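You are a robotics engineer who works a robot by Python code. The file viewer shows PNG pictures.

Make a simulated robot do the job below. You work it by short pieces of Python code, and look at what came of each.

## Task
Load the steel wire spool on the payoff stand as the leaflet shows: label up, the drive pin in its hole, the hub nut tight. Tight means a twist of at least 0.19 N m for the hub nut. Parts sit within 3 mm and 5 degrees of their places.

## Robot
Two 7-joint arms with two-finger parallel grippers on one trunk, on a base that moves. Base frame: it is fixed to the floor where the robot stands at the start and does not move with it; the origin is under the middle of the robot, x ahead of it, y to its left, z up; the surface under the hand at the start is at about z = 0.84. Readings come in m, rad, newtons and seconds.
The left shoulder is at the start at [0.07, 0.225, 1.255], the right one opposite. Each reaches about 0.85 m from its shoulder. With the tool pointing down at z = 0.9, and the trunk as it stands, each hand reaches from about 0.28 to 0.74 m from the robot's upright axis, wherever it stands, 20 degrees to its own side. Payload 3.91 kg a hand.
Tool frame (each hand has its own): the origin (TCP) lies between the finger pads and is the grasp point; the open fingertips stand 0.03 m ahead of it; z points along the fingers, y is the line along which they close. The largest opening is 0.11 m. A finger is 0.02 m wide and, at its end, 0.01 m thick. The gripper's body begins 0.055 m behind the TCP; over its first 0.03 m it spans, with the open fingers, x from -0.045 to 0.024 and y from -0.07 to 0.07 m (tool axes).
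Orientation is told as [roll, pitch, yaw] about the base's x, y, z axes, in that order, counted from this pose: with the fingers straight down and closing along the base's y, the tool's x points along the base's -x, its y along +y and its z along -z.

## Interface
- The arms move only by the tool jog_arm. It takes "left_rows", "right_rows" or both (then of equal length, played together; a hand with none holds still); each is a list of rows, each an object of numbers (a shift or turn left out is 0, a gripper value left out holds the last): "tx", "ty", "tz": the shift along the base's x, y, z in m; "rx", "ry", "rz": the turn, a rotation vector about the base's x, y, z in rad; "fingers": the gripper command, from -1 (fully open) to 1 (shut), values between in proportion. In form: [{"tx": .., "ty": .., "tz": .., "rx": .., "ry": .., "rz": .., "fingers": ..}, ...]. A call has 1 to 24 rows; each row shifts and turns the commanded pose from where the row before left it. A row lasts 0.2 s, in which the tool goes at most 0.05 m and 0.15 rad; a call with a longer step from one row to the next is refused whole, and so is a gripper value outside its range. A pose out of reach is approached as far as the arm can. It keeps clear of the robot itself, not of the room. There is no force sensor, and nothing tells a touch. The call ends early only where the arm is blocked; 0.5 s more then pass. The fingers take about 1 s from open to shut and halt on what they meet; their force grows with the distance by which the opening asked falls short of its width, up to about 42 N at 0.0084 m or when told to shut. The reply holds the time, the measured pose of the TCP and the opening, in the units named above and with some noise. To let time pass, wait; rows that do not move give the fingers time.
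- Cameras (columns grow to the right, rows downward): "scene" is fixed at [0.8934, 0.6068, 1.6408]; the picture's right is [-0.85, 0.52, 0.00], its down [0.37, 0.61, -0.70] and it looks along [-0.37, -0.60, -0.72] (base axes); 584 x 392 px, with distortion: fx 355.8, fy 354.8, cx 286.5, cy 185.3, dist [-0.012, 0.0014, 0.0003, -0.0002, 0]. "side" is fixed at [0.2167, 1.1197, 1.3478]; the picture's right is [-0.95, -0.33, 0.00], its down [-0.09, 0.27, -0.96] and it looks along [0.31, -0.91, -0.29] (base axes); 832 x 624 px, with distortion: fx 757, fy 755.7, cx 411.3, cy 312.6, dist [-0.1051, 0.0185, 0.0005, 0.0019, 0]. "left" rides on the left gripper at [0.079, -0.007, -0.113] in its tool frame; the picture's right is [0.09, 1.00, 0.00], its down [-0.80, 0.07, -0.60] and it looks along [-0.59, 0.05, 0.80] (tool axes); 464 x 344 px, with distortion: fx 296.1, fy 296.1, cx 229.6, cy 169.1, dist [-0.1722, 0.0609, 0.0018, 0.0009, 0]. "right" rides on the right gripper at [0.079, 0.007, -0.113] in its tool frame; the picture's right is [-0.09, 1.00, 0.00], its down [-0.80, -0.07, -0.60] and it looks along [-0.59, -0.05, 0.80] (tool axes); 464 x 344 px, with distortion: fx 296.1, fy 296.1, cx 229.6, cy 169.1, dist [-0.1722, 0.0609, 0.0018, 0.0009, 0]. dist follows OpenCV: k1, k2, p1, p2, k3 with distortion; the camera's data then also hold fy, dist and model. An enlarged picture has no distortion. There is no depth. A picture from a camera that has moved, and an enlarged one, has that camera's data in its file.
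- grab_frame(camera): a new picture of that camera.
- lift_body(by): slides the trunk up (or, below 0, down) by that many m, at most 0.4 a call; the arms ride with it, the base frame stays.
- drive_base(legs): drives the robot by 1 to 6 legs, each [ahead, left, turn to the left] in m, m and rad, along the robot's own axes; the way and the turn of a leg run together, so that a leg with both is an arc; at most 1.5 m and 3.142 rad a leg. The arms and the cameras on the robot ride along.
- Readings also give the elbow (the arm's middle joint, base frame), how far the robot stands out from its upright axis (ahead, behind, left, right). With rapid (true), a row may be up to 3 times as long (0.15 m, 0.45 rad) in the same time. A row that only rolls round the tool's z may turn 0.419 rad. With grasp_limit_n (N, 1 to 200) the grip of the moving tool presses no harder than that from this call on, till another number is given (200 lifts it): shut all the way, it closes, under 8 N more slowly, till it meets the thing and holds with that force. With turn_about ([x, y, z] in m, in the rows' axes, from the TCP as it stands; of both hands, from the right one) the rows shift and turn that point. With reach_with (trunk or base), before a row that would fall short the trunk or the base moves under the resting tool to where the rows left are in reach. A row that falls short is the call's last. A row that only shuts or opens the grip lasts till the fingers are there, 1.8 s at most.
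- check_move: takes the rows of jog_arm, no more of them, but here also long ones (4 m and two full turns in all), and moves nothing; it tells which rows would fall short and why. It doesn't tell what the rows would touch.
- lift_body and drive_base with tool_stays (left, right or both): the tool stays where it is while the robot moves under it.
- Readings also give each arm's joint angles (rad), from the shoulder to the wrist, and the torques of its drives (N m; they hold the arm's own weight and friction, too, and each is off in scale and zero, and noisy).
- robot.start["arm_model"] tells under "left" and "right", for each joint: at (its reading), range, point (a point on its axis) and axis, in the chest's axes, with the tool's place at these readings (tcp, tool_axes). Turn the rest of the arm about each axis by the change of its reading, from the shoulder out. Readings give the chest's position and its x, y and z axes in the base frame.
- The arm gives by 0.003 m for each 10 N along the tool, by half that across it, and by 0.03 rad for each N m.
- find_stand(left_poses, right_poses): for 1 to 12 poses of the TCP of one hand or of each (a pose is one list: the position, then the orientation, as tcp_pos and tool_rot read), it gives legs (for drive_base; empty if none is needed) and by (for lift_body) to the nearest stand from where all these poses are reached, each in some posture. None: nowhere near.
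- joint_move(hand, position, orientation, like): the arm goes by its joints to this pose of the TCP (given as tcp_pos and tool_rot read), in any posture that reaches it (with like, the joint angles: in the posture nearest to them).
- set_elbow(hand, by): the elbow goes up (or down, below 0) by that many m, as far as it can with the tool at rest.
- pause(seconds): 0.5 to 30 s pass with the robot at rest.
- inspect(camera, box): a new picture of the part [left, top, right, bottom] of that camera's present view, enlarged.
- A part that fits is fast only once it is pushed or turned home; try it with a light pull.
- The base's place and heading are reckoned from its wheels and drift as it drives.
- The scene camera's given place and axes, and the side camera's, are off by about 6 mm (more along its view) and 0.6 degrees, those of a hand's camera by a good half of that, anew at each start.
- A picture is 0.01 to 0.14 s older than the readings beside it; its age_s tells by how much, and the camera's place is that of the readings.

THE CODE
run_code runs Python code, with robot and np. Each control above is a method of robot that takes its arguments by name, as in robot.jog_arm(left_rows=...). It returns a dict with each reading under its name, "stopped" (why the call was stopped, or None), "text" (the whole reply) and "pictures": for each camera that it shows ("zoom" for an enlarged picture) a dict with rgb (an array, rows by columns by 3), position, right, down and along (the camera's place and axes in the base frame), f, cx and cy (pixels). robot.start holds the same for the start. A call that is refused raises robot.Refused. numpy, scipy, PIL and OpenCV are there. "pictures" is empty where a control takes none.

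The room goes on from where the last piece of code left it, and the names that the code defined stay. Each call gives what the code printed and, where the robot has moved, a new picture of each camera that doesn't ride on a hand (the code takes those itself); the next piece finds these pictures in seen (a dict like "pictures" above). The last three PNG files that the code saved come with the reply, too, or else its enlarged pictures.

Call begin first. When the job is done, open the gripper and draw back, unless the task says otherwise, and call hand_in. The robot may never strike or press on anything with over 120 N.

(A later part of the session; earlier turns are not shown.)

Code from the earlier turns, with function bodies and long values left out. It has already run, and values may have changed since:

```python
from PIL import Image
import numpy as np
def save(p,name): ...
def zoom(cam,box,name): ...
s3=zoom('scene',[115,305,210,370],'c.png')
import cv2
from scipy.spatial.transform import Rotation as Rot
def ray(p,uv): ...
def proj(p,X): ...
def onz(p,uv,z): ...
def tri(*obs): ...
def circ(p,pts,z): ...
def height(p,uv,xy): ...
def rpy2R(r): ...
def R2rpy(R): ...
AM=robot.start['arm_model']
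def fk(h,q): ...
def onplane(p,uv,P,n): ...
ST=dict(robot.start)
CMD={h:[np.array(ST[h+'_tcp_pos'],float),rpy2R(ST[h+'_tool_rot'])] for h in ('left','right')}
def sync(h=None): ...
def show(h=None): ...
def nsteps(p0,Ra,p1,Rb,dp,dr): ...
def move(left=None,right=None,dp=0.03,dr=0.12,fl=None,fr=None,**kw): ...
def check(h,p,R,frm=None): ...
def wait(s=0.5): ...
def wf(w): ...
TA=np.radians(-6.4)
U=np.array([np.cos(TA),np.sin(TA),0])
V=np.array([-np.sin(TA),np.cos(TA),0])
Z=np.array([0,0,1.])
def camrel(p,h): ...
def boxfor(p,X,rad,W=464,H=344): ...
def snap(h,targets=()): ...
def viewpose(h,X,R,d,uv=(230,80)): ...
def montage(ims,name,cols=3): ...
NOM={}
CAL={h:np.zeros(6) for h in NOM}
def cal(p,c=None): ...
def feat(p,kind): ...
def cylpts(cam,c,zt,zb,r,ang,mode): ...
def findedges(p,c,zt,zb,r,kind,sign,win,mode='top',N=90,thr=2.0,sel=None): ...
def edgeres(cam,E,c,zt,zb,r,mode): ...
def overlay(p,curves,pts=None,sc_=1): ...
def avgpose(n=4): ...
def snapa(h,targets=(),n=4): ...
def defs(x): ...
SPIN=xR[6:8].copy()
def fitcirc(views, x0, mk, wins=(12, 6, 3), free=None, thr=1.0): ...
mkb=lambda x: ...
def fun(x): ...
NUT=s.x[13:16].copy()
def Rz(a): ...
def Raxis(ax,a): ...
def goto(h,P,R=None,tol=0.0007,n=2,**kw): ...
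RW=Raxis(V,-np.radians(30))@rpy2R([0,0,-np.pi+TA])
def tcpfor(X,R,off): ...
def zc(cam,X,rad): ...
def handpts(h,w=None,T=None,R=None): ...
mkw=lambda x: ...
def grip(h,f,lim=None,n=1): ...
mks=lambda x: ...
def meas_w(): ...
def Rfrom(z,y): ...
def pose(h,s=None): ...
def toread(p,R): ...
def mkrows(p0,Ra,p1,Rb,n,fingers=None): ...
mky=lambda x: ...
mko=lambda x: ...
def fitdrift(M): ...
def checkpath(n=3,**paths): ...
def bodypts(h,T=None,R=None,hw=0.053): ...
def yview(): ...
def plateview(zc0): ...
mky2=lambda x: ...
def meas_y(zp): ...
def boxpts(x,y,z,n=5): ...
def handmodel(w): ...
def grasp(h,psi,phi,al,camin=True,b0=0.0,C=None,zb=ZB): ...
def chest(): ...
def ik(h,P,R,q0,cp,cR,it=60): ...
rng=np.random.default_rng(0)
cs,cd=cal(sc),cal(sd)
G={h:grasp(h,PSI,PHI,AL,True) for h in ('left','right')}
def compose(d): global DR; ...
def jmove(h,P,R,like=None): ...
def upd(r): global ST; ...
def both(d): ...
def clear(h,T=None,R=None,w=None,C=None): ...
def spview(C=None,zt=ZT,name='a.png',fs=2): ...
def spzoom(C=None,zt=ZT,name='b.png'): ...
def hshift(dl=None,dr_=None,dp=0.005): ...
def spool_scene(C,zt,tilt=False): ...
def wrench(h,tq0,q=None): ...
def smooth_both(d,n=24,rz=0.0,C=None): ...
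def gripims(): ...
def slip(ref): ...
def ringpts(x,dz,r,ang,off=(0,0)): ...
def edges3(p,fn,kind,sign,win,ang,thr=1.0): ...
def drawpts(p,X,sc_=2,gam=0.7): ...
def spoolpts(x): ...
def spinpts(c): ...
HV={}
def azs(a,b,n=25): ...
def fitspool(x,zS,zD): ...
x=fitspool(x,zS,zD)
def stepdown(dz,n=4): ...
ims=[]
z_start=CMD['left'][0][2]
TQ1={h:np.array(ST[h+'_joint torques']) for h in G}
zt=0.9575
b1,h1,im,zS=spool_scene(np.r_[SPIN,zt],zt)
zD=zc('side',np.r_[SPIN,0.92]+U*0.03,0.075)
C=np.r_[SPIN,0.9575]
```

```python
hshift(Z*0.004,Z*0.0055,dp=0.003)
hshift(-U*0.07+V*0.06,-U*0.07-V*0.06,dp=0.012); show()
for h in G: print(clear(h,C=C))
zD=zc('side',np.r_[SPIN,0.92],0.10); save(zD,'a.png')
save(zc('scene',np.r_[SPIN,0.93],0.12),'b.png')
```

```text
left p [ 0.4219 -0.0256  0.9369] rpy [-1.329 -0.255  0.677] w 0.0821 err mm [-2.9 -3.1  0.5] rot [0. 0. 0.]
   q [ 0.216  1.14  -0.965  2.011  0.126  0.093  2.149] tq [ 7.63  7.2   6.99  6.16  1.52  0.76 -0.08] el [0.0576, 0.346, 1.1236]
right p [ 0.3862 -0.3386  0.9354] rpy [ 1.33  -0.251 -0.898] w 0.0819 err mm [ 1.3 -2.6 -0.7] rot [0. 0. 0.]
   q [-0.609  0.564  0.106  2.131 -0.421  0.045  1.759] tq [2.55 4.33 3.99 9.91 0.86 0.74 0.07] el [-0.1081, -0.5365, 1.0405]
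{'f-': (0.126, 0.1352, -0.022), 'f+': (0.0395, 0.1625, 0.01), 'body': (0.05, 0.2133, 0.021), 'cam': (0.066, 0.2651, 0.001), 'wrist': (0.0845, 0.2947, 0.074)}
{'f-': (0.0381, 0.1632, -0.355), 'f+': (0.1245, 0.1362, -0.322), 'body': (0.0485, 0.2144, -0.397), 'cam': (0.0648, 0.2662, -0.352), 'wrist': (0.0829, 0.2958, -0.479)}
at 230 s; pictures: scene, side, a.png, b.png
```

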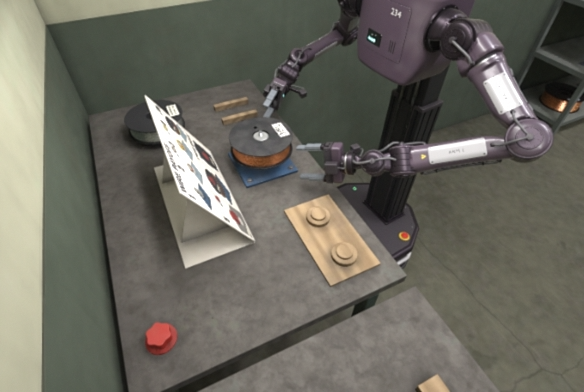

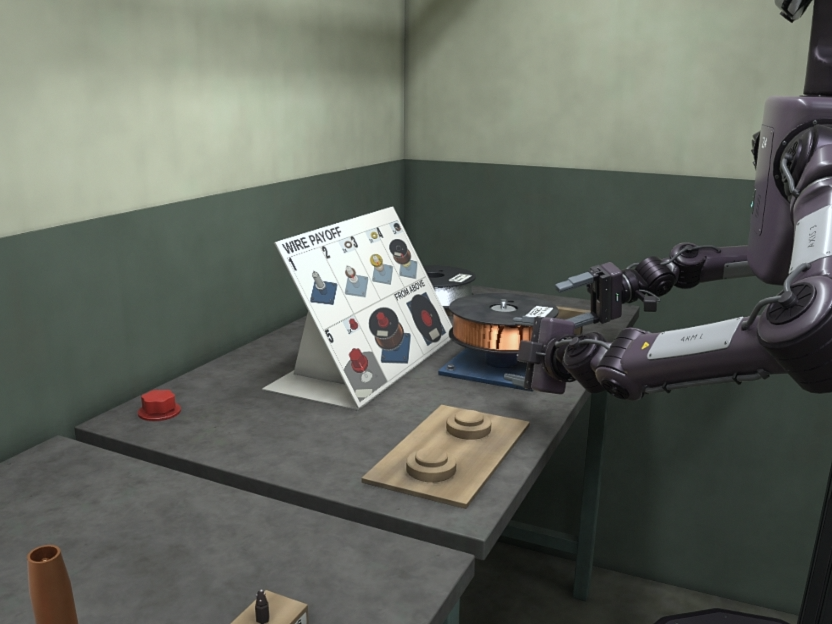

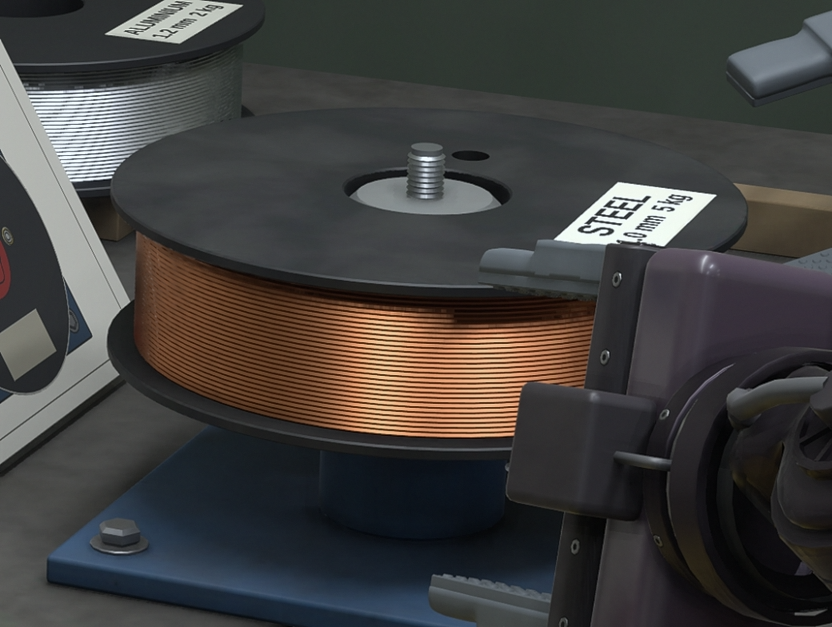

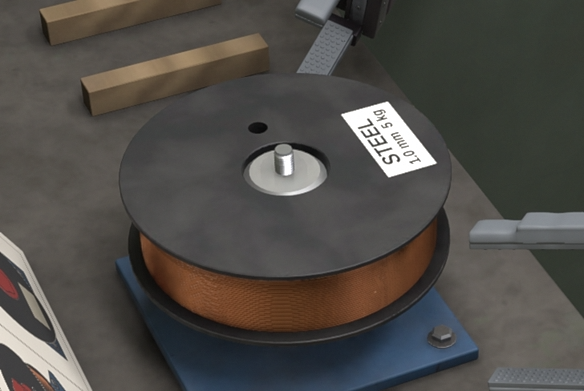

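```python
move(left=(CMD['left'][0]+Z*0.15+V*0.03,None),right=(CMD['right'][0]+Z*0.15-V*0.03,None)); show()
cp,cR=chest()
HOLE2=np.r_[SPIN-0.045*V[:2],0.9575]
Pv=np.r_[HOLE2[:2],1.24]-RW@(NOM['left']['t']+CAL['left'][:3]); print(Pv)
Pm=Pv+V*0.2
q,e,pts,m=ik('left',Pm,RW,[1.9,0.6,-2.0,1.9,-1.1,-0.2,-0.5],cp,cR); print(q,e,m,pts[3])
q0=np.array(ST['left_joint angles'])
for t in np.linspace(0,1,7):
    p,R,pts,_=fk('left',q0+(q-q0)*t); pw=cp+pts@cR.T; pt=cp+cR@p
    print(round(t,2),'tcp',np.round([pt@U,pt@V,pt[2]],2),'el',np.round([pw[3]@U,pw[3]@V,pw[3][2]],2),'wr',np.round([pw[5]@U,pw[5]@V,pw[5][2]],2))
qm=q
```

```text
left p [0.4237 0.0045 1.0883] rpy [-1.331 -0.255  0.679] w 0.0821 err mm [-4.5 -2.9  1.9] rot [-0.002 -0.001  0.001]
   q [ 0.367  1.503 -0.782  2.3    0.019  0.03   2.543] tq [ 8.39  7.48  7.88  2.68  1.8   0.4  -0.03] el [0.0467, 0.376, 1.2294]
right p [ 0.3811 -0.3676  1.0864] rpy [ 1.33  -0.251 -0.898] w 0.0819 err mm [-0.5 -1.8  0.3] rot [0. 0. 0.]
   q [-0.667  0.71   0.56   2.452 -0.637 -0.035  2.262] tq [3.02 6.41 4.9  6.48 1.76 0.57 0.02] el [-0.1028, -0.5773, 1.0725]
[ 0.4754 -0.2393  1.0995]
[ 2.0405  0.5929 -1.893   1.8753 -1.1927 -0.1241 -0.4124] 5.077143440886545e-07 0.2734028405823794 [0.2509 0.2323 1.3691]
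0.0 tcp [0.42 0.05 1.09] el [-0.    0.38  1.23] wr [0.28 0.17 1.13]
0.17 tcp [0.43 0.02 1.08] el [0.03 0.38 1.2 ] wr [0.31 0.15 1.13]
0.33 tcp [ 0.45 -0.02  1.07] el [0.08 0.36 1.19] wr [0.34 0.12 1.14]
0.5 tcp [ 0.45 -0.05  1.06] el [0.14 0.35 1.2 ] wr [0.36 0.08 1.16]
0.67 tcp [ 0.46 -0.06  1.05] el [0.18 0.32 1.24] wr [0.38 0.05 1.19]
0.83 tcp [ 0.47 -0.04  1.06] el [0.22 0.3  1.3 ] wr [0.39 0.03 1.22]
1.0 tcp [0.5  0.02 1.1 ] el [0.22 0.26 1.37] wr [0.4  0.02 1.26]
at 231 s; pictures: scene, side
```

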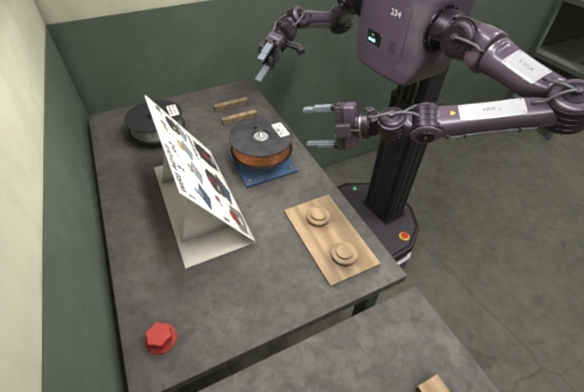

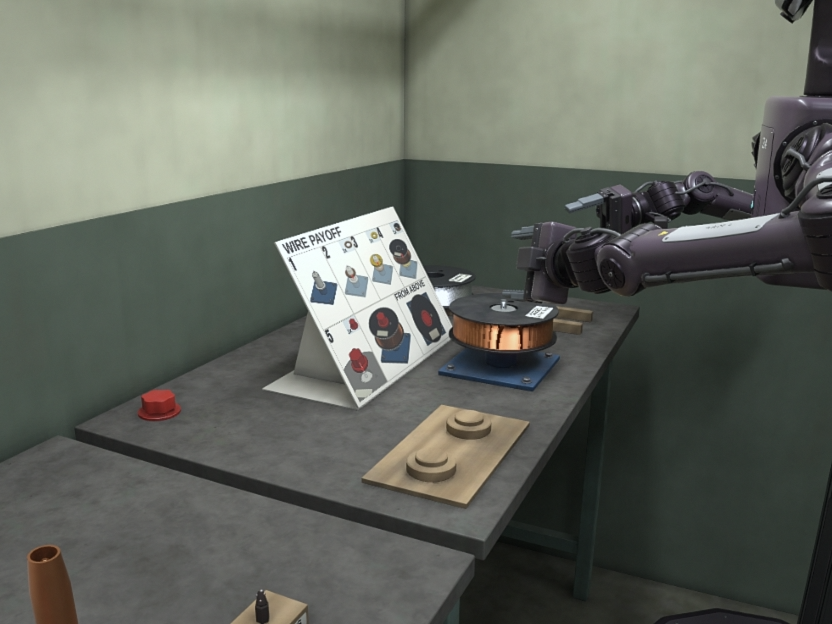

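```python
move(left=(CMD['left'][0]+V*0.07+Z*0.03+U*0.02,None))
Pm=Pv+V*0.3+Z*0.03
q,e,pts,m=ik('left',Pm,RW,qm,cp,cR); print(q,e,m)
r=jmove('left',Pm,RW,q); show('left')
t=checkpath(left=[(Pv,RW)]); print(t)
if 'every row' in t:
    move(left=(Pv,RW)); show('left')
    v=snapa('left',[(np.r_[SPIN,0.9575],0.11),(HOLE2,0.035)],1)
    montage([cv2.resize((255*(np.asarray(i['rgb'])/255.)**0.7).astype(np.uint8),None,fx=2,fy=2,interpolation=cv2.INTER_CUBIC) for i in v[1:]],'a.png',2)
```

```text
[ 2.1263  0.8629 -1.928   1.8838 -1.2012 -0.0457 -0.6696] 1.035079700890279e-06 0.26492534982246085
left p [0.5095 0.0578 1.1295] rpy [-0.003  0.524  3.028] w 0.0821 err mm [0. 0. 0.] rot [0. 0. 0.]
   q [ 2.087  0.888 -1.857  1.902 -1.248 -0.068 -0.674] tq [14.14 -3.09  9.18 -2.33  0.56 -0.32  0.01] el [0.2009, 0.2984, 1.3527]
every row is in reach
left p [ 0.4758 -0.2391  1.1004] rpy [-0.003  0.524  3.03 ] w 0.0821 err mm [0.3 0.2 0.9] rot [ 0.003 -0.001  0.002]
   q [ 2.026 -0.021 -1.813  1.538 -1.271 -0.059 -0.113] tq [15.26  3.71  7.68 -3.07  0.21 -0.59 -0.1 ] el [0.2908, 0.0516, 1.3871]
at 240 s; pictures: scene, side, a.png
```

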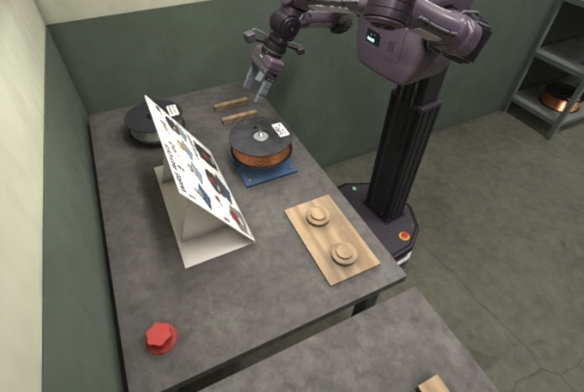

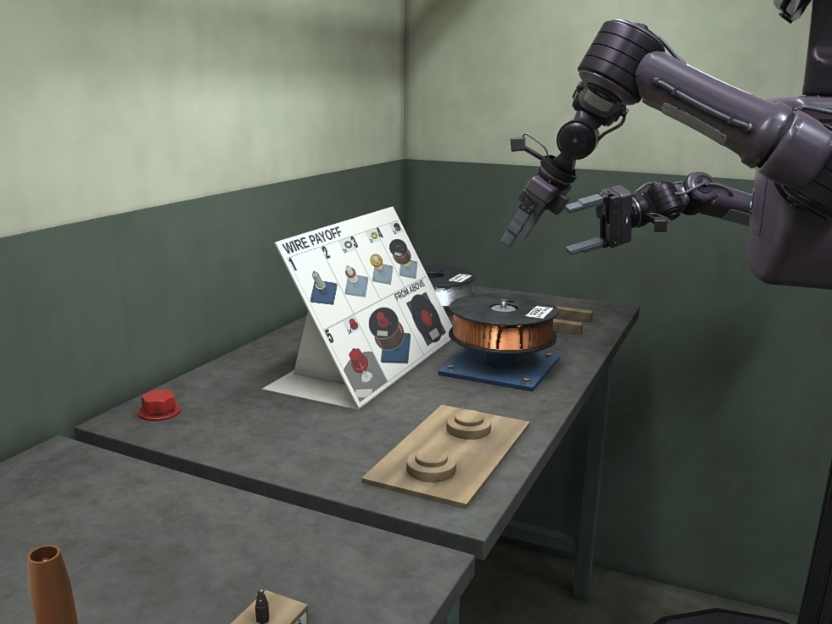

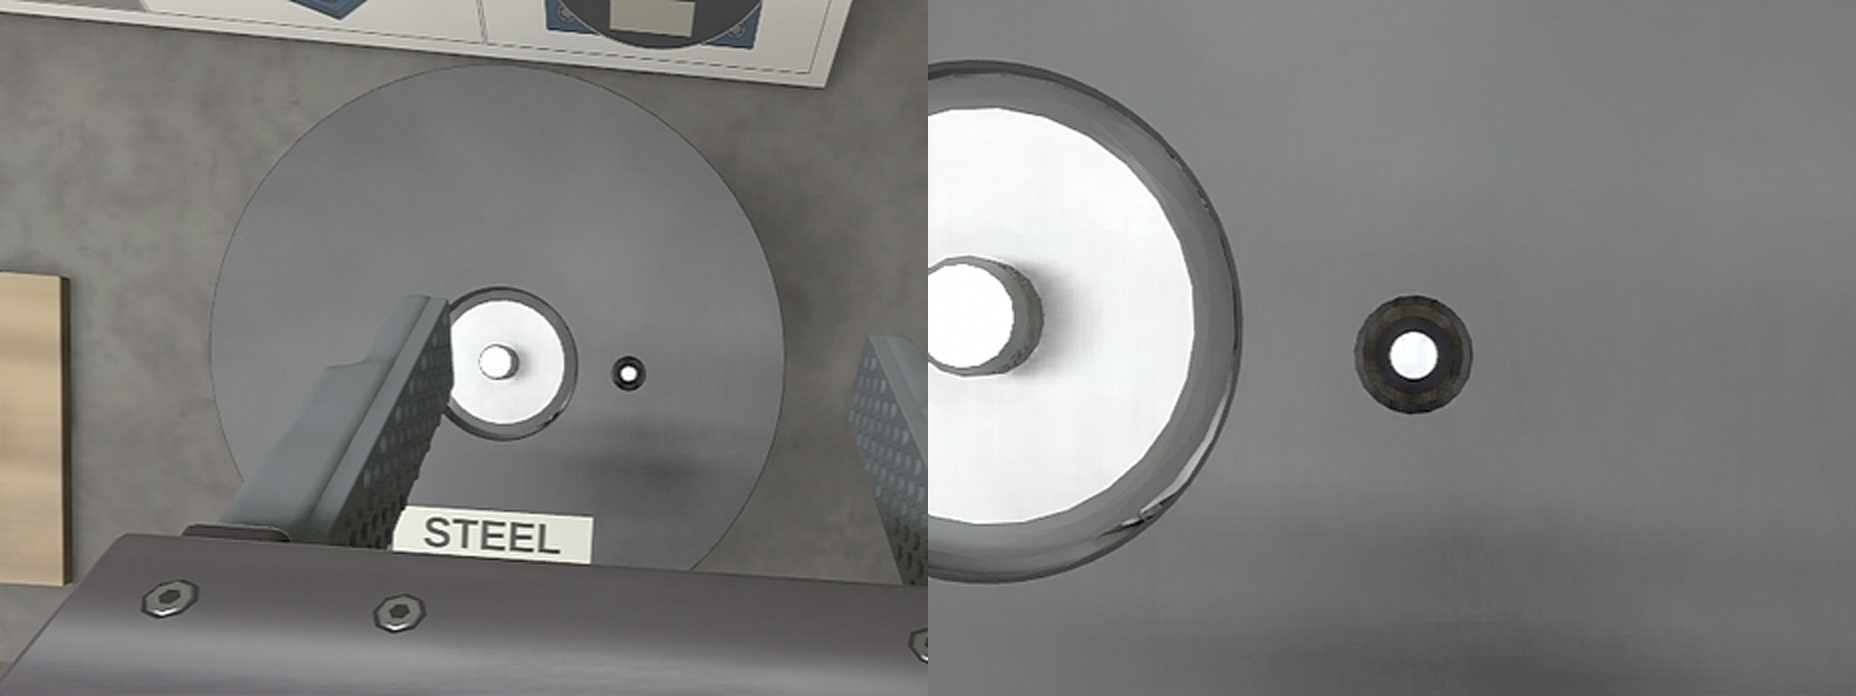

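```python
# knob orientation from the scene zoom
lob=np.array([onz(cal(s3),uv,0.875) for uv in [(194,172),(260,104),(322,112),(339,176),(277,244),(207,236)]])
d=lob[:,:2]-NUT[:2]; print(np.degrees(np.arctan2(d[:,1],d[:,0])),np.linalg.norm(d,axis=1))
RN=rpy2R([0,0,TA]); PN=np.r_[NUT[:2],0.882]
pp=[toread(PN,RN),toread(PN+Z*0.08,RN)]
print(robot.find_stand(left_poses=[[float(a) for a in [*p,*R2rpy(R)]] for p,R in pp])['text'])
for ub in (0.10,0.14,0.18):
  for hd in (-30,-45,-60):
    for dz in (0,-0.08):
        Q=Rz(TA+np.radians(hd)); sh_=Q@np.array([0.07,0.225,0]); vb=0.30-sh_@V
        cp_=ub*U+vb*V+Z*(1.255+dz); best=[]
        for P in (PN,PN+Z*0.08):
            b=(-1,None)
            for k in range(10):
                q0=np.array([2.0,0.9,-2.0,0.9,-1.0,1.0,2.0])+rng.normal(0,0.4,7)
                q,e,pts,m=ik('left',P,RN,q0,cp_,Q,40); m=min((q-np.array(AM['left']['range'])[:,0])[:6].min(),(np.array(AM['left']['range'])[:,1]-q)[:6].min())
                if e<1e-3 and m>b[0]: b=(m,q)
            best.append(b)
        print(ub,round(vb,2),hd,dz,[round(b[0],2) for b in best],None if best[0][1] is None else np.round(best[0][1],2))
save(zc('scene',np.array([0.3,0.3,0.4]),0.5),'a.png'); save(zoom('side',[430,380,832,624],'b.png'),'b.png')
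```

```text
[ -33.4305 -102.9924 -154.5395  147.5337   80.9866   23.0749] [0.026  0.0271 0.0272 0.0264 0.0262 0.0264]
legs: [[0.375, 0.075, 0.0], [0.0, 0.0, -0.262]]
by: -0.1
0.1 0.14 -30 0 [-1, -1] None
0.1 0.14 -30 -0.08 [-1, -1] None
0.1 0.19 -45 0 [-1, np.float64(0.02)] None
0.1 0.19 -45 -0.08 [-1, -1] None
0.1 0.25 -60 0 [np.float64(0.13), np.float64(0.01)] [ 1.27  1.   -2.43  0.2  -0.92  0.99  2.25]
0.1 0.25 -60 -0.08 [np.float64(0.01), np.float64(0.09)] [ 1.56  1.03 -2.56  0.24 -1.22  0.95  2.01]
0.14 0.14 -30 0 [-1, np.float64(0.04)] None
0.14 0.14 -30 -0.08 [-1, -1] None
0.14 0.19 -45 0 [np.float64(0.3), np.float64(0.16)] [ 1.45  0.88 -2.27  0.42 -1.11  0.66  2.09]
0.14 0.19 -45 -0.08 [np.float64(0.19), np.float64(0.04)] [ 1.74  0.95 -2.36  0.57 -1.27  0.59  2.03]
0.14 0.25 -60 0 [np.float64(0.35), np.float64(0.12)] [ 1.56  1.3  -2.2   0.73 -1.11  0.46  2.15]
0.14 0.25 -60 -0.08 [np.float64(0.13), np.float64(0.07)] [ 2.02  1.35 -2.43  0.79 -1.34  0.36  2.05]
0.18 0.14 -30 0 [np.float64(0.31), np.float64(0.19)] [ 1.47  0.64 -2.22  0.43 -1.15  0.58  2.04]
0.18 0.14 -30 -0.08 [np.float64(0.17), np.float64(0.04)] [ 1.76  0.72 -2.4   0.68 -1.2   0.63  2.12]
0.18 0.19 -45 0 [np.float64(0.25), np.float64(0.19)] [ 1.68  1.12 -2.31  0.91 -1.07  0.41  2.24]
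0.18 0.19 -45 -0.08 [np.float64(0.11), np.float64(0.02)] [ 2.    1.15 -2.45  1.   -1.24  0.4   2.19]
0.18 0.25 -60 0 [np.float64(0.3), np.float64(0.0)] [ 1.72  1.49 -2.2   1.04 -1.16  0.24  2.21]
0.18 0.25 -60 -0.08 [np.float64(0.0), np.float64(0.0)] [ 2.45  1.56 -2.57  1.06 -1.47  0.07  2.11]
at 240 s; pictures: scene, side, a.png, b.png
```

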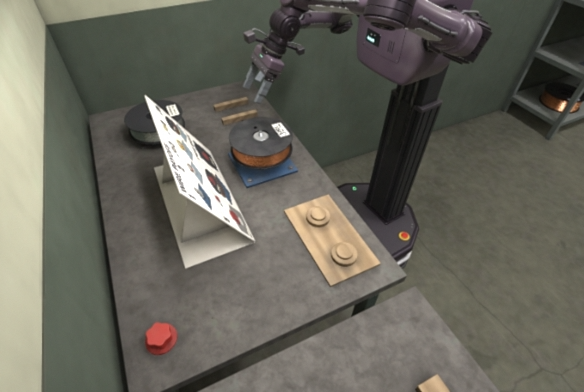

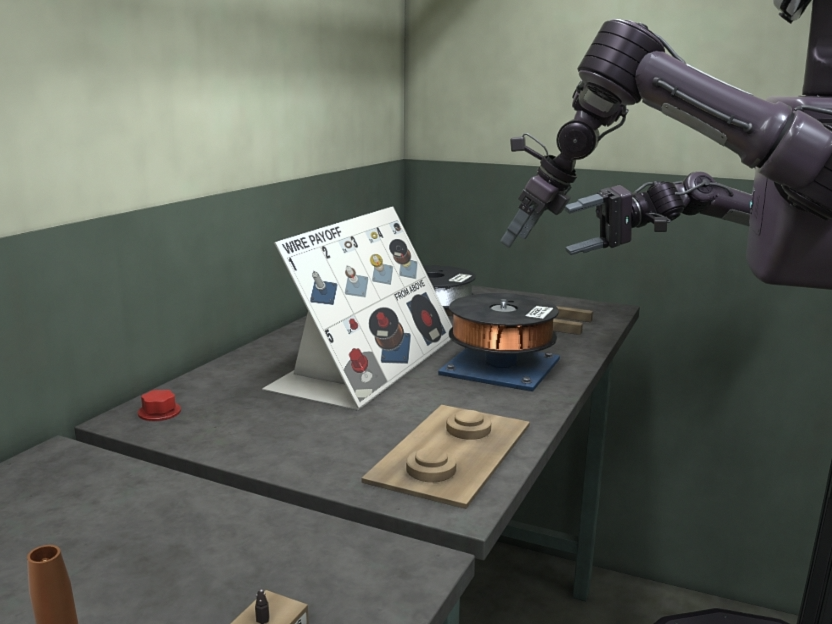

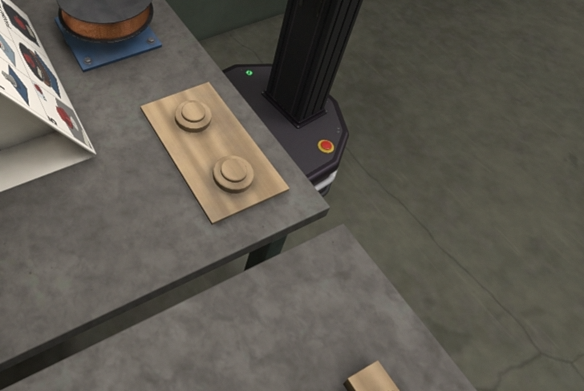

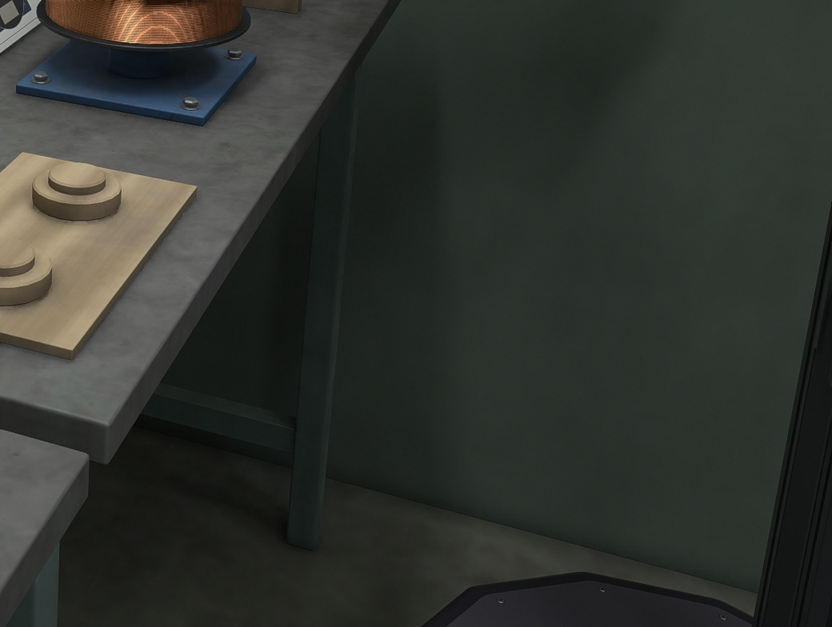

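```python
zl=zoom('side',[430,380,832,624],'t.png'); zl['h']='side'
for uv in [(290,544),(316,549)]:
    p=onz(cal(zl),uv,0); print('right leg foot',p@U,p@V)
for uv in [(483,543),(639,306)]:
    p=onz(cd,uv,0.84); print('table corner',p@U,p@V)
bx,by,bth=ST['robot x, y, heading']
Rc=rpy2R([0,0,0.15])
t=checkpath(left=[(np.array([0.42,0.0,1.12]),rpy2R([0,0,-1.5])),(np.array([bx+0.27,by+0.45,1.11]),Rc)]); print(t)
if 'every row' in t:
    move(left=([0.42,0.0,1.12],rpy2R([0,0,-1.5]))); move(left=([bx+0.27,by+0.45,1.11],Rc),fl=-1); show()
```

```text
right leg foot 0.4298613770075491 -0.623558511968424
right leg foot 0.395195676149743 -0.6286791805091763
table corner 0.3390611962783994 0.41682956835281304
table corner 0.3434550797672709 -0.6762598769786552
left hand would fall short: row 5, 6 (row 5: joint 3, 5 at its end (1 is at the shoulder); short by 0.046 m and 0.209 rad; another posture of the arm reaches the last pose; with reach_with the robot looks for a place from which the rows are in reach)
at 240 s; pictures: scene, side, t.png
```

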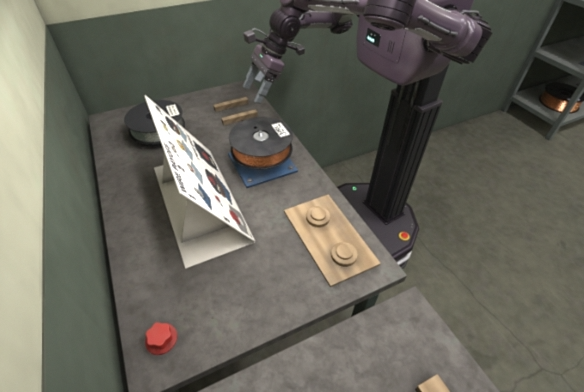

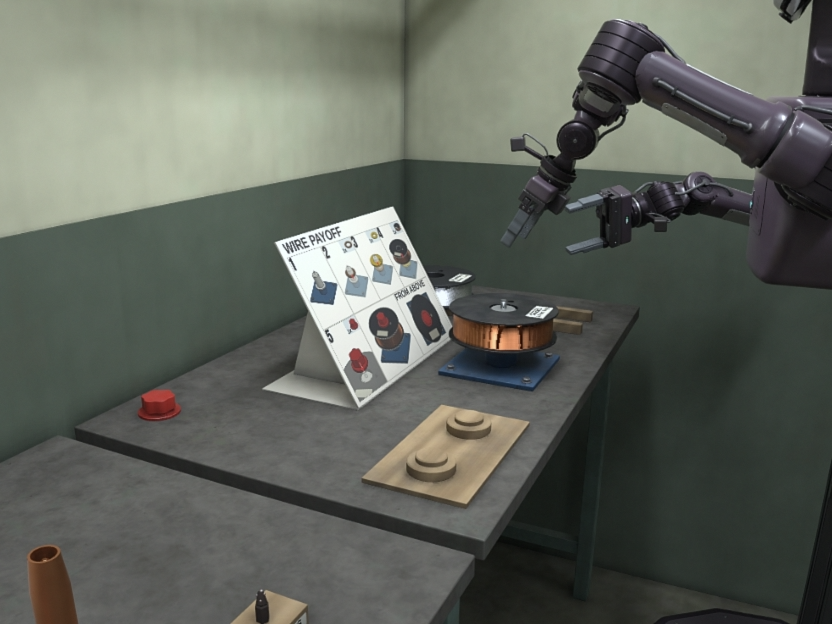

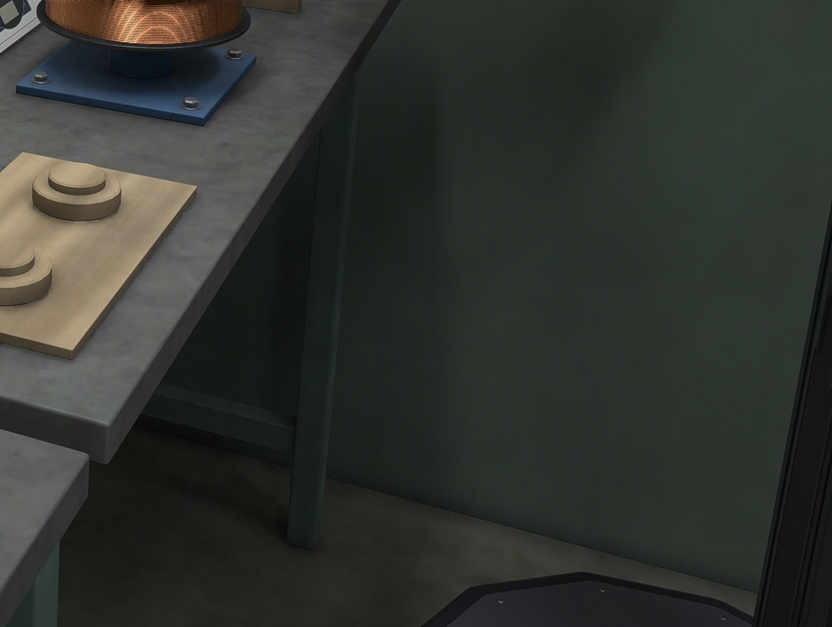

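```python
for rel,pitch in [((0.33,0.45,1.08),0),((0.36,0.45,1.06),0),((0.33,0.45,1.08),-0.25),((0.38,0.45,1.08),-0.25)]:
    Rc=Rot.from_euler('y',pitch).as_matrix()@rpy2R([0,0,-0.1]); Pc=np.array([bx+rel[0],by+rel[1],rel[2]])
    t=checkpath(left=[(np.array([0.44,0.0,1.09]),rpy2R([0,0,-1.5])),(Pc,Rc)]); print(rel,pitch,t)
    if 'every row' in t: break
if 'every row' in t:
    move(left=([0.44,0.0,1.09],rpy2R([0,0,-1.5]))); move(left=(Pc,Rc),fl=-1); show()
    def legto(u,v,hd):
        x,y,th=ST['robot x, y, heading']; p=u*U+v*V; d=Rz(-th)@np.array([p[0]-x,p[1]-y,0]); return [float(d[0]),float(d[1]),0.0]
    r=upd(robot.drive_base(legs=[legto(0.04,0.05,0),[0,0,float(np.radians(-46))]])); print(r['text']); sync()
```

```text
(0.33, 0.45, 1.08) 0 left hand would fall short: row 5, 6 (row 5: joint 3, 5 at its end (1 is at the shoulder); short by 0.009 m and 0.035 rad; another posture of the arm reaches the last pose; with reach_with the robot looks for a place from which the rows are in reach)
(0.36, 0.45, 1.06) 0 left hand would fall short: row 6 (row 6: joint 3, 5 at its end (1 is at the shoulder); short by 0.094 m and 0.401 rad; another posture of the arm reaches the last pose; with reach_with the robot looks for a place from which the rows are in reach)
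(0.33, 0.45, 1.08) -0.25 left hand would fall short: row 5, 6 (row 5: joint 3, 5 at its end (1 is at the shoulder); short by 0.016 m and 0.052 rad; another posture of the arm reaches the last pose; with reach_with the robot looks for a place from which the rows are in reach)
(0.38, 0.45, 1.08) -0.25 left hand would fall short: row 6 (row 6: joint 3, 5 at its end (1 is at the shoulder); short by 0.09 m and 0.384 rad; another posture of the arm reaches the last pose; with reach_with the robot looks for a place from which the rows are in reach)
at 240 s; pictures: scene, side
```

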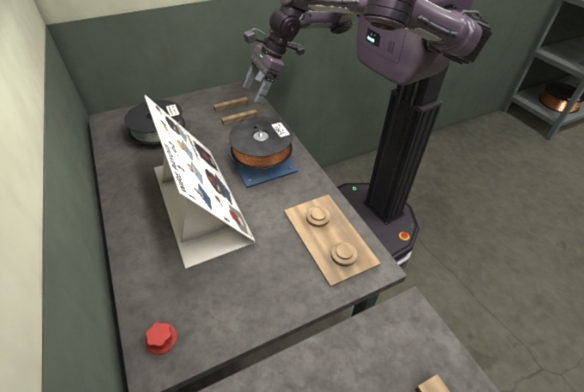

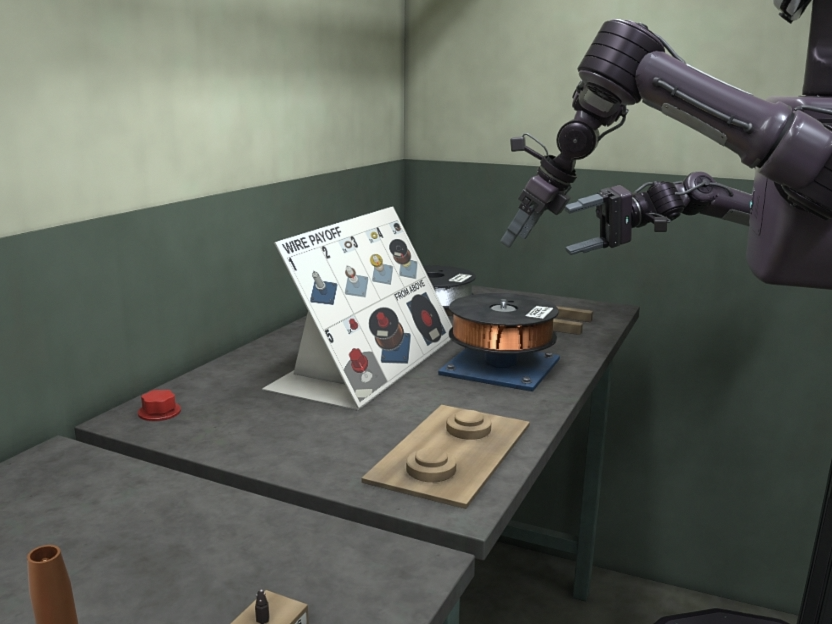

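```python
lo,hi=np.array(AM['left']['range']).T
def marg(q): return min((q-lo)[:6].min(),(hi-q)[:6].min())
hd=-40; Qb=Rz(TA+np.radians(hd)); cpb=0.20*U+0.05*V+Z*1.255
RN=rpy2R([0,0,np.radians(-36.6)])
sols=[]
for k in range(80):
    q,e,pts,m=ik('left',PN,RN,rng.uniform(lo,hi),cpb,Qb,50)
    if e<1e-3: sols.append((marg(q),q,pts))
sols.sort(key=lambda s:-s[0])
Ppark=cpb*[1,1,0]+Qb@np.array([0.27,0.48,1.06])
print(Ppark@U,Ppark@V,Qb.T@(PN-cpb))
for m,q,pts in sols[:12]:
    ms=[];qq=q
    for P in (PN+Z*0.07,(PN+Z*0.12+Ppark)/2,Ppark):
        qq,e,p2,_=ik('left',P,RN,qq,cpb,Qb); ms.append(round(float(marg(qq)),2) if e<1e-3 else -1)
    print(np.round(q,2),round(m,2),'el',np.round([pts[3]@U,pts[3]@V,pts[3][2]],2),ms,np.round(qq,2))
```

```text
0.715370052291663 0.2441486780817438 [ 0.3935  0.6737 -0.373 ]
[ 1.59  0.64  2.16  0.84  1.11  0.41 -2.97] 0.36 el [0.7  0.18 1.25] [0.27, -1, -1] [ 1.83 -0.22  1.59  1.97  1.47  0.35 -3.  ]
[ 0.53  0.59  0.57  0.9   0.97 -1.73 -1.57] 0.27 el [0.61 0.23 1.05] [0.01, -1, -1] [-0.12 -0.19  0.85  2.43 -0.05 -2.01 -0.72]
[ 0.52  0.58  0.57  0.91  0.94 -1.73 -1.55] 0.27 el [0.61 0.23 1.05] [0.02, -1, -1] [-0.14 -0.24  0.85  2.45 -0.08 -2.01 -0.71]
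[ 0.5   0.6   0.99  0.91 -0.95 -1.74  0.02] 0.27 el [0.61 0.24 1.05] [0.01, -1, -1] [-0.28 -0.23  0.73  2.48  0.1  -2.01 -0.76]
[ 0.51  0.58  0.58  0.93  0.92 -1.74 -1.53] 0.27 el [0.61 0.23 1.05] [0.02, -1, -1] [-0.16 -0.3   0.84  2.47 -0.12 -2.01 -0.71]
[ 0.5   0.58  0.59  0.94  0.87 -1.74 -1.48] 0.27 el [0.61 0.23 1.05] [0.03, -1, -1] [-0.18 -0.38  0.85  2.5  -0.17 -2.01 -0.7 ]
[ 0.42  0.51  0.8   1.09  0.11 -1.75 -0.85] 0.26 el [0.59 0.23 1.03] [0.09, -1, -1] [-0.11 -0.4   0.91  2.49 -0.27 -2.01 -0.67]
[ 0.42  0.51  0.84  1.09 -0.07 -1.75 -0.71] 0.26 el [0.59 0.23 1.03] [0.09, -1, -1] [-0.3  -0.03  0.69  2.44  0.33 -2.01 -0.83]
[ 0.42  0.52  0.77  1.09  0.21 -1.75 -0.94] 0.26 el [0.59 0.23 1.03] [0.09, -1, -1] [-0.17 -0.34  0.84  2.49 -0.14 -2.01 -0.71]
[ 0.43  0.53  0.71  1.06  0.45 -1.75 -1.13] 0.26 el [0.59 0.23 1.03] [0.08, -1, -1] [-0.32 -0.22  0.7   2.49  0.13 -2.01 -0.78]
[ 0.43  0.51  0.87  1.09 -0.19 -1.75 -0.62] 0.26 el [0.59 0.23 1.03] [0.09, -1, -1] [-0.36 -0.21  0.66  2.51  0.19 -2.01 -0.8 ]
[ 0.42  0.51  0.84  1.09 -0.07 -1.75 -0.71] 0.26 el [0.59 0.23 1.03] [0.09, -1, -1] [-0.3  -0.03  0.69  2.44  0.33 -2.01 -0.84]
at 240 s; pictures: none, as the robot has not moved
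```

```python
hd=-30; Qb=Rz(TA+np.radians(hd)); cpb=0.22*U+0.04*V+Z*1.255
qq=np.array([2.3,0.52,-2.24,1.74,-1.22,0.57,2.68])
for P,dz in ((cpb*[1,1,0]+Qb@[0.46,0.2,1.2],0.15),(np.r_[(0.80*U+0.2*V)[:2],1.2],0.15),(np.r_[(0.85*U+0.31*V)[:2],1.15],0.15),(PN+Z*0.15,0.1),(PN+Z*0.07,0.0),(PN,0)):
    qq,e,pts,_=ik('left',P,RN,qq,cpb+Z*dz,Qb); print(np.round(qq,2),round(e,4),round(marg(qq),2),np.round([pts[3]@U,pts[3]@V,pts[3][2]],2))
Pc=np.array([bx+0.46,by+0.2,1.06]); Rc=rpy2R([0,0,-0.1])
t=checkpath(left=[(np.array([0.45,-0.05,1.09]),rpy2R([0,0,-1.5])),(Pc,Rc)]); print(t)
if 'every row' in t:
    move(left=([0.45,-0.05,1.09],rpy2R([0,0,-1.5]))); move(left=(Pc,Rc),fl=-1)
    r=upd(robot.lift_body(by=0.15)); sync(); show()
    def legto(u,v):
        x,y,th=ST['robot x, y, heading']; p=u*U+v*V; d=Rz(-th)@np.array([p[0]-x,p[1]-y,0]); return [float(d[0]),float(d[1]),0.0]
    r=upd(robot.drive_base(legs=[legto(0.05,0.04),[0,0,float(np.radians(-36.4))]])); print(r['text']); sync()
```

```text
[ 2.26  0.66 -2.29  1.9  -1.16  0.43  2.7 ] 0.0 0.28 [0.65 0.25 1.55]
[ 2.53  1.21 -2.56  1.78 -1.45  0.27  2.  ] 0.0 0.0 [0.6  0.4  1.49]
[ 2.41  1.36 -2.57  1.45 -1.43  0.18  1.59] 0.0 0.0 [0.59 0.42 1.45]
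[ 1.91  1.   -2.56  0.97 -1.06  0.53  1.59] 0.0001 0.0 [0.66 0.33 1.4 ]
[ 1.96  1.01 -2.57  0.98 -1.12  0.53  1.56] 0.0 0.0 [0.65 0.34 1.31]
[ 1.74  0.98 -2.52  0.91 -0.94  0.54  1.64] 0.0 0.04 [0.66 0.32 1.27]
every row is in reach
left p [0.4081 0.0541 1.2095] rpy [ 0.003  0.004 -0.103] w 0.11 err mm [0. 0. 0.] rot [0. 0. 0.]
   q [ 2.208  0.721 -2.154  1.927 -1.286  0.387  2.588] tq [14.36 -2.69  7.95 -2.84 -0.1   0.12 -0.08] el [0.2133, 0.2642, 1.5358]
right p [ 0.3826 -0.3683  1.2351] rpy [ 1.327 -0.253 -0.899] w 0.0819 err mm [0. 0. 0.] rot [0. 0. 0.]
   q [-0.674  0.714  0.564  2.457 -0.63  -0.033  2.264] tq [2.55 6.33 5.21 6.39 1.56 0.48 0.01] el [-0.1025, -0.573, 1.2248]
t: 253.3
left_tcp_pos: [0.5425, -0.0803, 1.2099]
left_tool_rot: [0.005, 0.003, -0.748]
left_width: 0.11
left_joint angles: [2.208, 0.719, -2.152, 1.927, -1.286, 0.387, 2.588]
left_joint torques: [13.93, -2.32, 7.29, -2.73, -0.03, -0.03, -0.08]
left_elbow: [0.519, 0.206, 1.5384]
right_tcp_pos: [0.2683, -0.4001, 1.2362]
right_tool_rot: [1.329, -0.252, -1.546]
right_width: 0.0819
right_joint angles: [-0.675, 0.714, 0.565, 2.459, -0.63, -0.033, 2.264]
right_joint torques: [2.65, 6.37, 4.39, 6.17, 1.7, 0.47, 0.01]
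right_elbow: [-0.2428, -0.2726, 1.2234]
trunk travel left (down, up): [-0.9, 0.04]
robot x, y, heading: [0.0613, 0.0357, -0.646]
stands out: [0.508, 0.265, 0.485, 0.507]
chest position: [0.0612, 0.0318, 1.4048]
chest axes: [[0.8, -0.6, -0.0026], [0.6, 0.8, 0.0013], [0.0013, -0.0026, 1.0]]
at 253 s; pictures: scene, side
```

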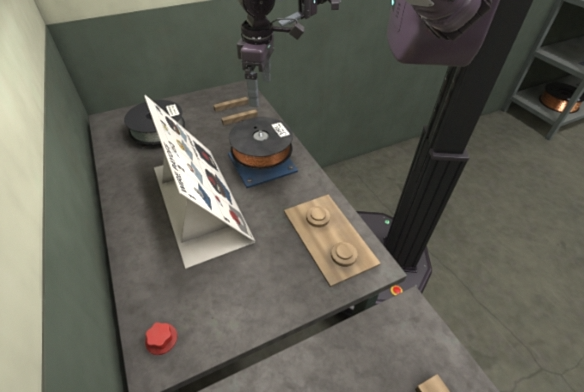

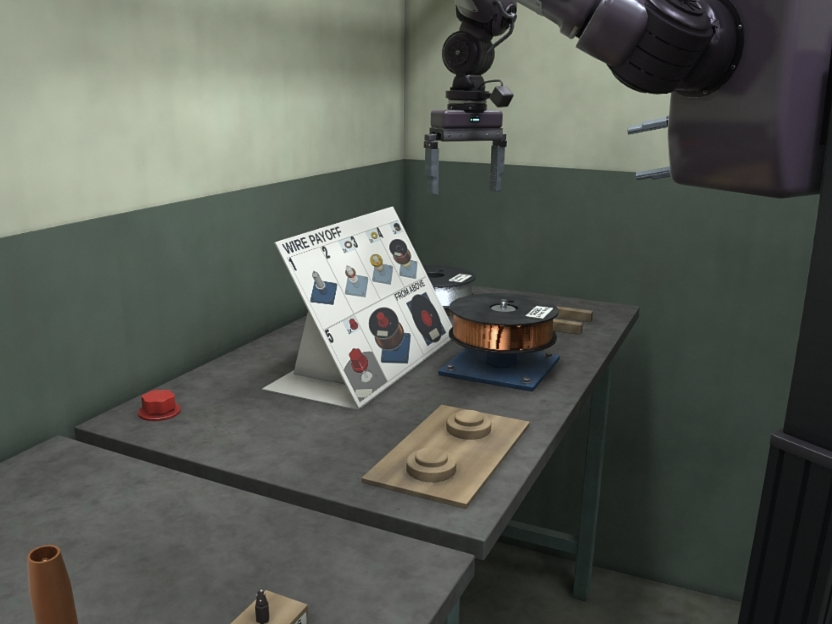

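```python
r=upd(robot.drive_base(legs=[legto(0.22,0.04)])); print(r['text']); sync()
P1=np.r_[(0.78*U+0.27*V)[:2],1.19]; P2=np.r_[(0.86*U+0.31*V)[:2],1.05]
RNt=Rot.from_rotvec(-V*0.25).as_matrix()@RN
print(checkpath(left=[(P1,RN),(P2,RN),(PN+Z*0.07,RN),(PN,RN)]))
print(checkpath(left=[(P1,RNt),(P2,RNt),(PN+Z*0.07,RN),(PN,RN)]))
```

```text
t: 255.5
left_tcp_pos: [0.711, -0.0997, 1.2085]
left_tool_rot: [0.003, 0.005, -0.748]
left_width: 0.11
left_joint angles: [2.208, 0.721, -2.152, 1.929, -1.286, 0.387, 2.59]
left_joint torques: [14.56, -2.16, 7.94, -2.4, -0.15, -0.03, -0.01]
left_elbow: [0.6863, 0.1878, 1.5376]
right_tcp_pos: [0.4369, -0.4204, 1.236]
right_tool_rot: [1.327, -0.252, -1.544]
right_width: 0.0819
right_joint angles: [-0.675, 0.714, 0.567, 2.459, -0.63, -0.033, 2.264]
right_joint torques: [1.75, 5.77, 5.13, 6.83, 1.6, 0.61, -0.06]
right_elbow: [-0.0756, -0.2923, 1.2237]
trunk travel left (down, up): [-0.9, 0.04]
robot x, y, heading: [0.226, 0.017, -0.647]
stands out: [0.509, 0.265, 0.487, 0.505]
chest position: [0.23, 0.0135, 1.4051]
chest axes: [[0.8002, -0.5997, -0.0039], [0.5997, 0.8002, 0.0], [0.0031, -0.0024, 1.0]]
left hand would fall short: row 2, 3, 4, 5 (row 2: joint 3, 5 at its end (1 is at the shoulder); short by 0.005 m and 0.0 rad; another posture of the arm reaches the last pose; with reach_with the robot looks for a place from which the rows are in reach)
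left hand would fall short: row 2, 3, 4, 5 (row 2: joint 3, 5 at its end (1 is at the shoulder); short by 0.01 m and 0.017 rad; another posture of the arm reaches the last pose; with reach_with the robot looks for a place from which the rows are in reach)
at 255 s; pictures: scene, side
```

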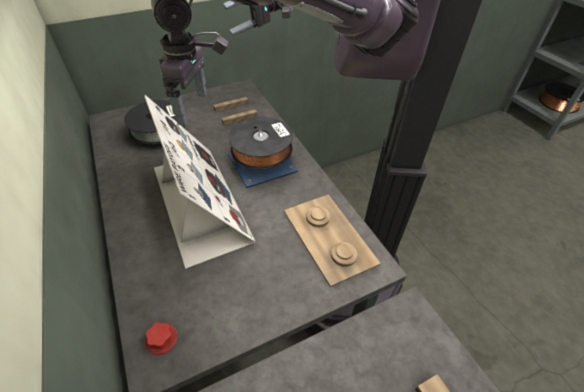

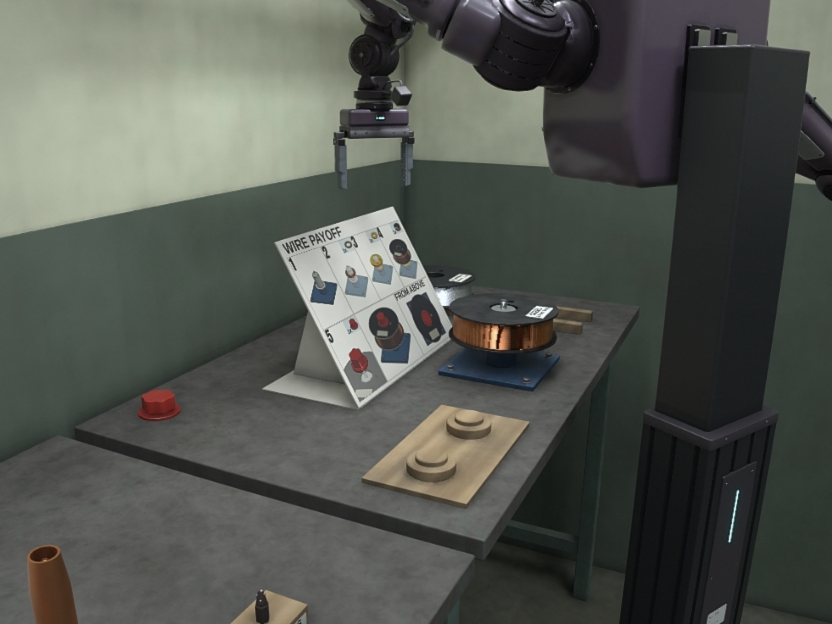

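```python
for tl in (0.2,0.35,0.5):
    RNt=Rot.from_rotvec(-U*tl).as_matrix()@RN
    t=checkpath(left=[(P1,RNt),(P2,RNt),(PN+Z*0.09,RN),(PN,RN)]); print(tl,RNt[:,2],t)
    if 'every row' in t: break
if 'every row' in t:
    move(left=(P1,RNt)); move(left=(P2,RNt)); show('left')
    move(left=(PN+Z*0.09,RN),dp=0.02); show('left')
    v=snapa('left',[(NUT,0.05)],1); vN1=v
    montage([overlay(v[0],[(NUT[:2],0.875,0.0265)],None,2),overlay(v[1],[(NUT[:2],0.875,0.0265),(NUT[:2],0.846,0.034)],None,2)],'a.png',2)
```

```text
0.2 [-0.0221 -0.1974 -0.9801] left hand would fall short: row 2, 3, 4, 5 (row 2: joint 3, 5 at its end (1 is at the shoulder); short by 0.008 m and 0.0 rad; another posture of the arm reaches the last pose; with reach_with the robot looks for a place from which the rows are in reach)
0.35 [-0.0382 -0.3408 -0.9394] left hand would fall short: row 2, 3, 4, 5 (row 2: joint 3, 5 at its end (1 is at the shoulder); short by 0.013 m and 0.017 rad; another posture of the arm reaches the last pose; with reach_with the robot looks for a place from which the rows are in reach)
0.5 [-0.0534 -0.4764 -0.8776] every row is in reach
STOPPED: ['left hand out of reach, approached as far as the arm can: row 7 (row 7: joint 3, 5 at its end (1 is at the shoulder); short by 0.029 m and 0.052 rad)']
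t: 258.4
left_tcp_pos: [0.7665, 0.069, 1.1977]
left_tool_rot: [-0.256, -0.159, -0.666]
left_width: 0.11
left_joint angles: [2.412, 1.566, -2.246, 2.023, -1.466, 0.241, 2.016]
left_joint torques: [7.67, -9.25, 8.57, 0.09, 0.44, 0.21, -0.04]
left_elbow: [0.6126, 0.381, 1.4104]
left hand out of reach, approached as far as the arm can: row 7 (row 7: joint 3, 5 at its end (1 is at the shoulder); short by 0.029 m and 0.052 rad)
right_tcp_pos: [0.4365, -0.4198, 1.237]
right_tool_rot: [1.327, -0.252, -1.544]
right_width: 0.0819
right_joint angles: [-0.67, 0.716, 0.562, 2.456, -0.63, -0.035, 2.265]
right_joint torques: [2.48, 6.58, 5.0, 6.48, 1.7, 0.51, 0.0]
right_elbow: [-0.0767, -0.2957, 1.2253]
left joints allow a turn about the tool's z of: [4.887, -0.873]
trunk travel left (down, up): [-0.9, 0.04]
robot x, y, heading: [0.2259, 0.017, -0.648]
stands out: [0.462, 0.265, 0.59, 0.505]
chest position: [0.229, 0.0162, 1.4053]
chest axes: [[0.8002, -0.5998, -0.0021], [0.5998, 0.8002, -0.0004], [0.0019, -0.0009, 1.0]]
left p [0.8896 0.2119 1.0489] rpy [-0.442 -0.243 -0.588] w 0.11 err mm [ 0.4 -0.3 -1.1] rot [-0.     0.001 -0.004]
   q [ 1.897  1.497 -2.334  1.258 -0.976  0.625  1.426] tq [ 8.59 -5.04  7.91 -0.47  0.36  0.38 -0.01] el [0.6248, 0.3708, 1.3994]
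left p [0.9629 0.2064 0.9721] rpy [-0.002  0.008 -0.641] w 0.11 err mm [-0.7 -0.7  0.1] rot [ 0.003  0.008 -0.002]
   q [ 1.475  0.993 -2.218  0.813 -0.967  0.433  1.546] tq [14.94  1.68  4.7  -2.69  0.05 -0.03 -0.01] el [0.7033, 0.2452, 1.3702]
at 263 s; pictures: scene, side, a.png
```

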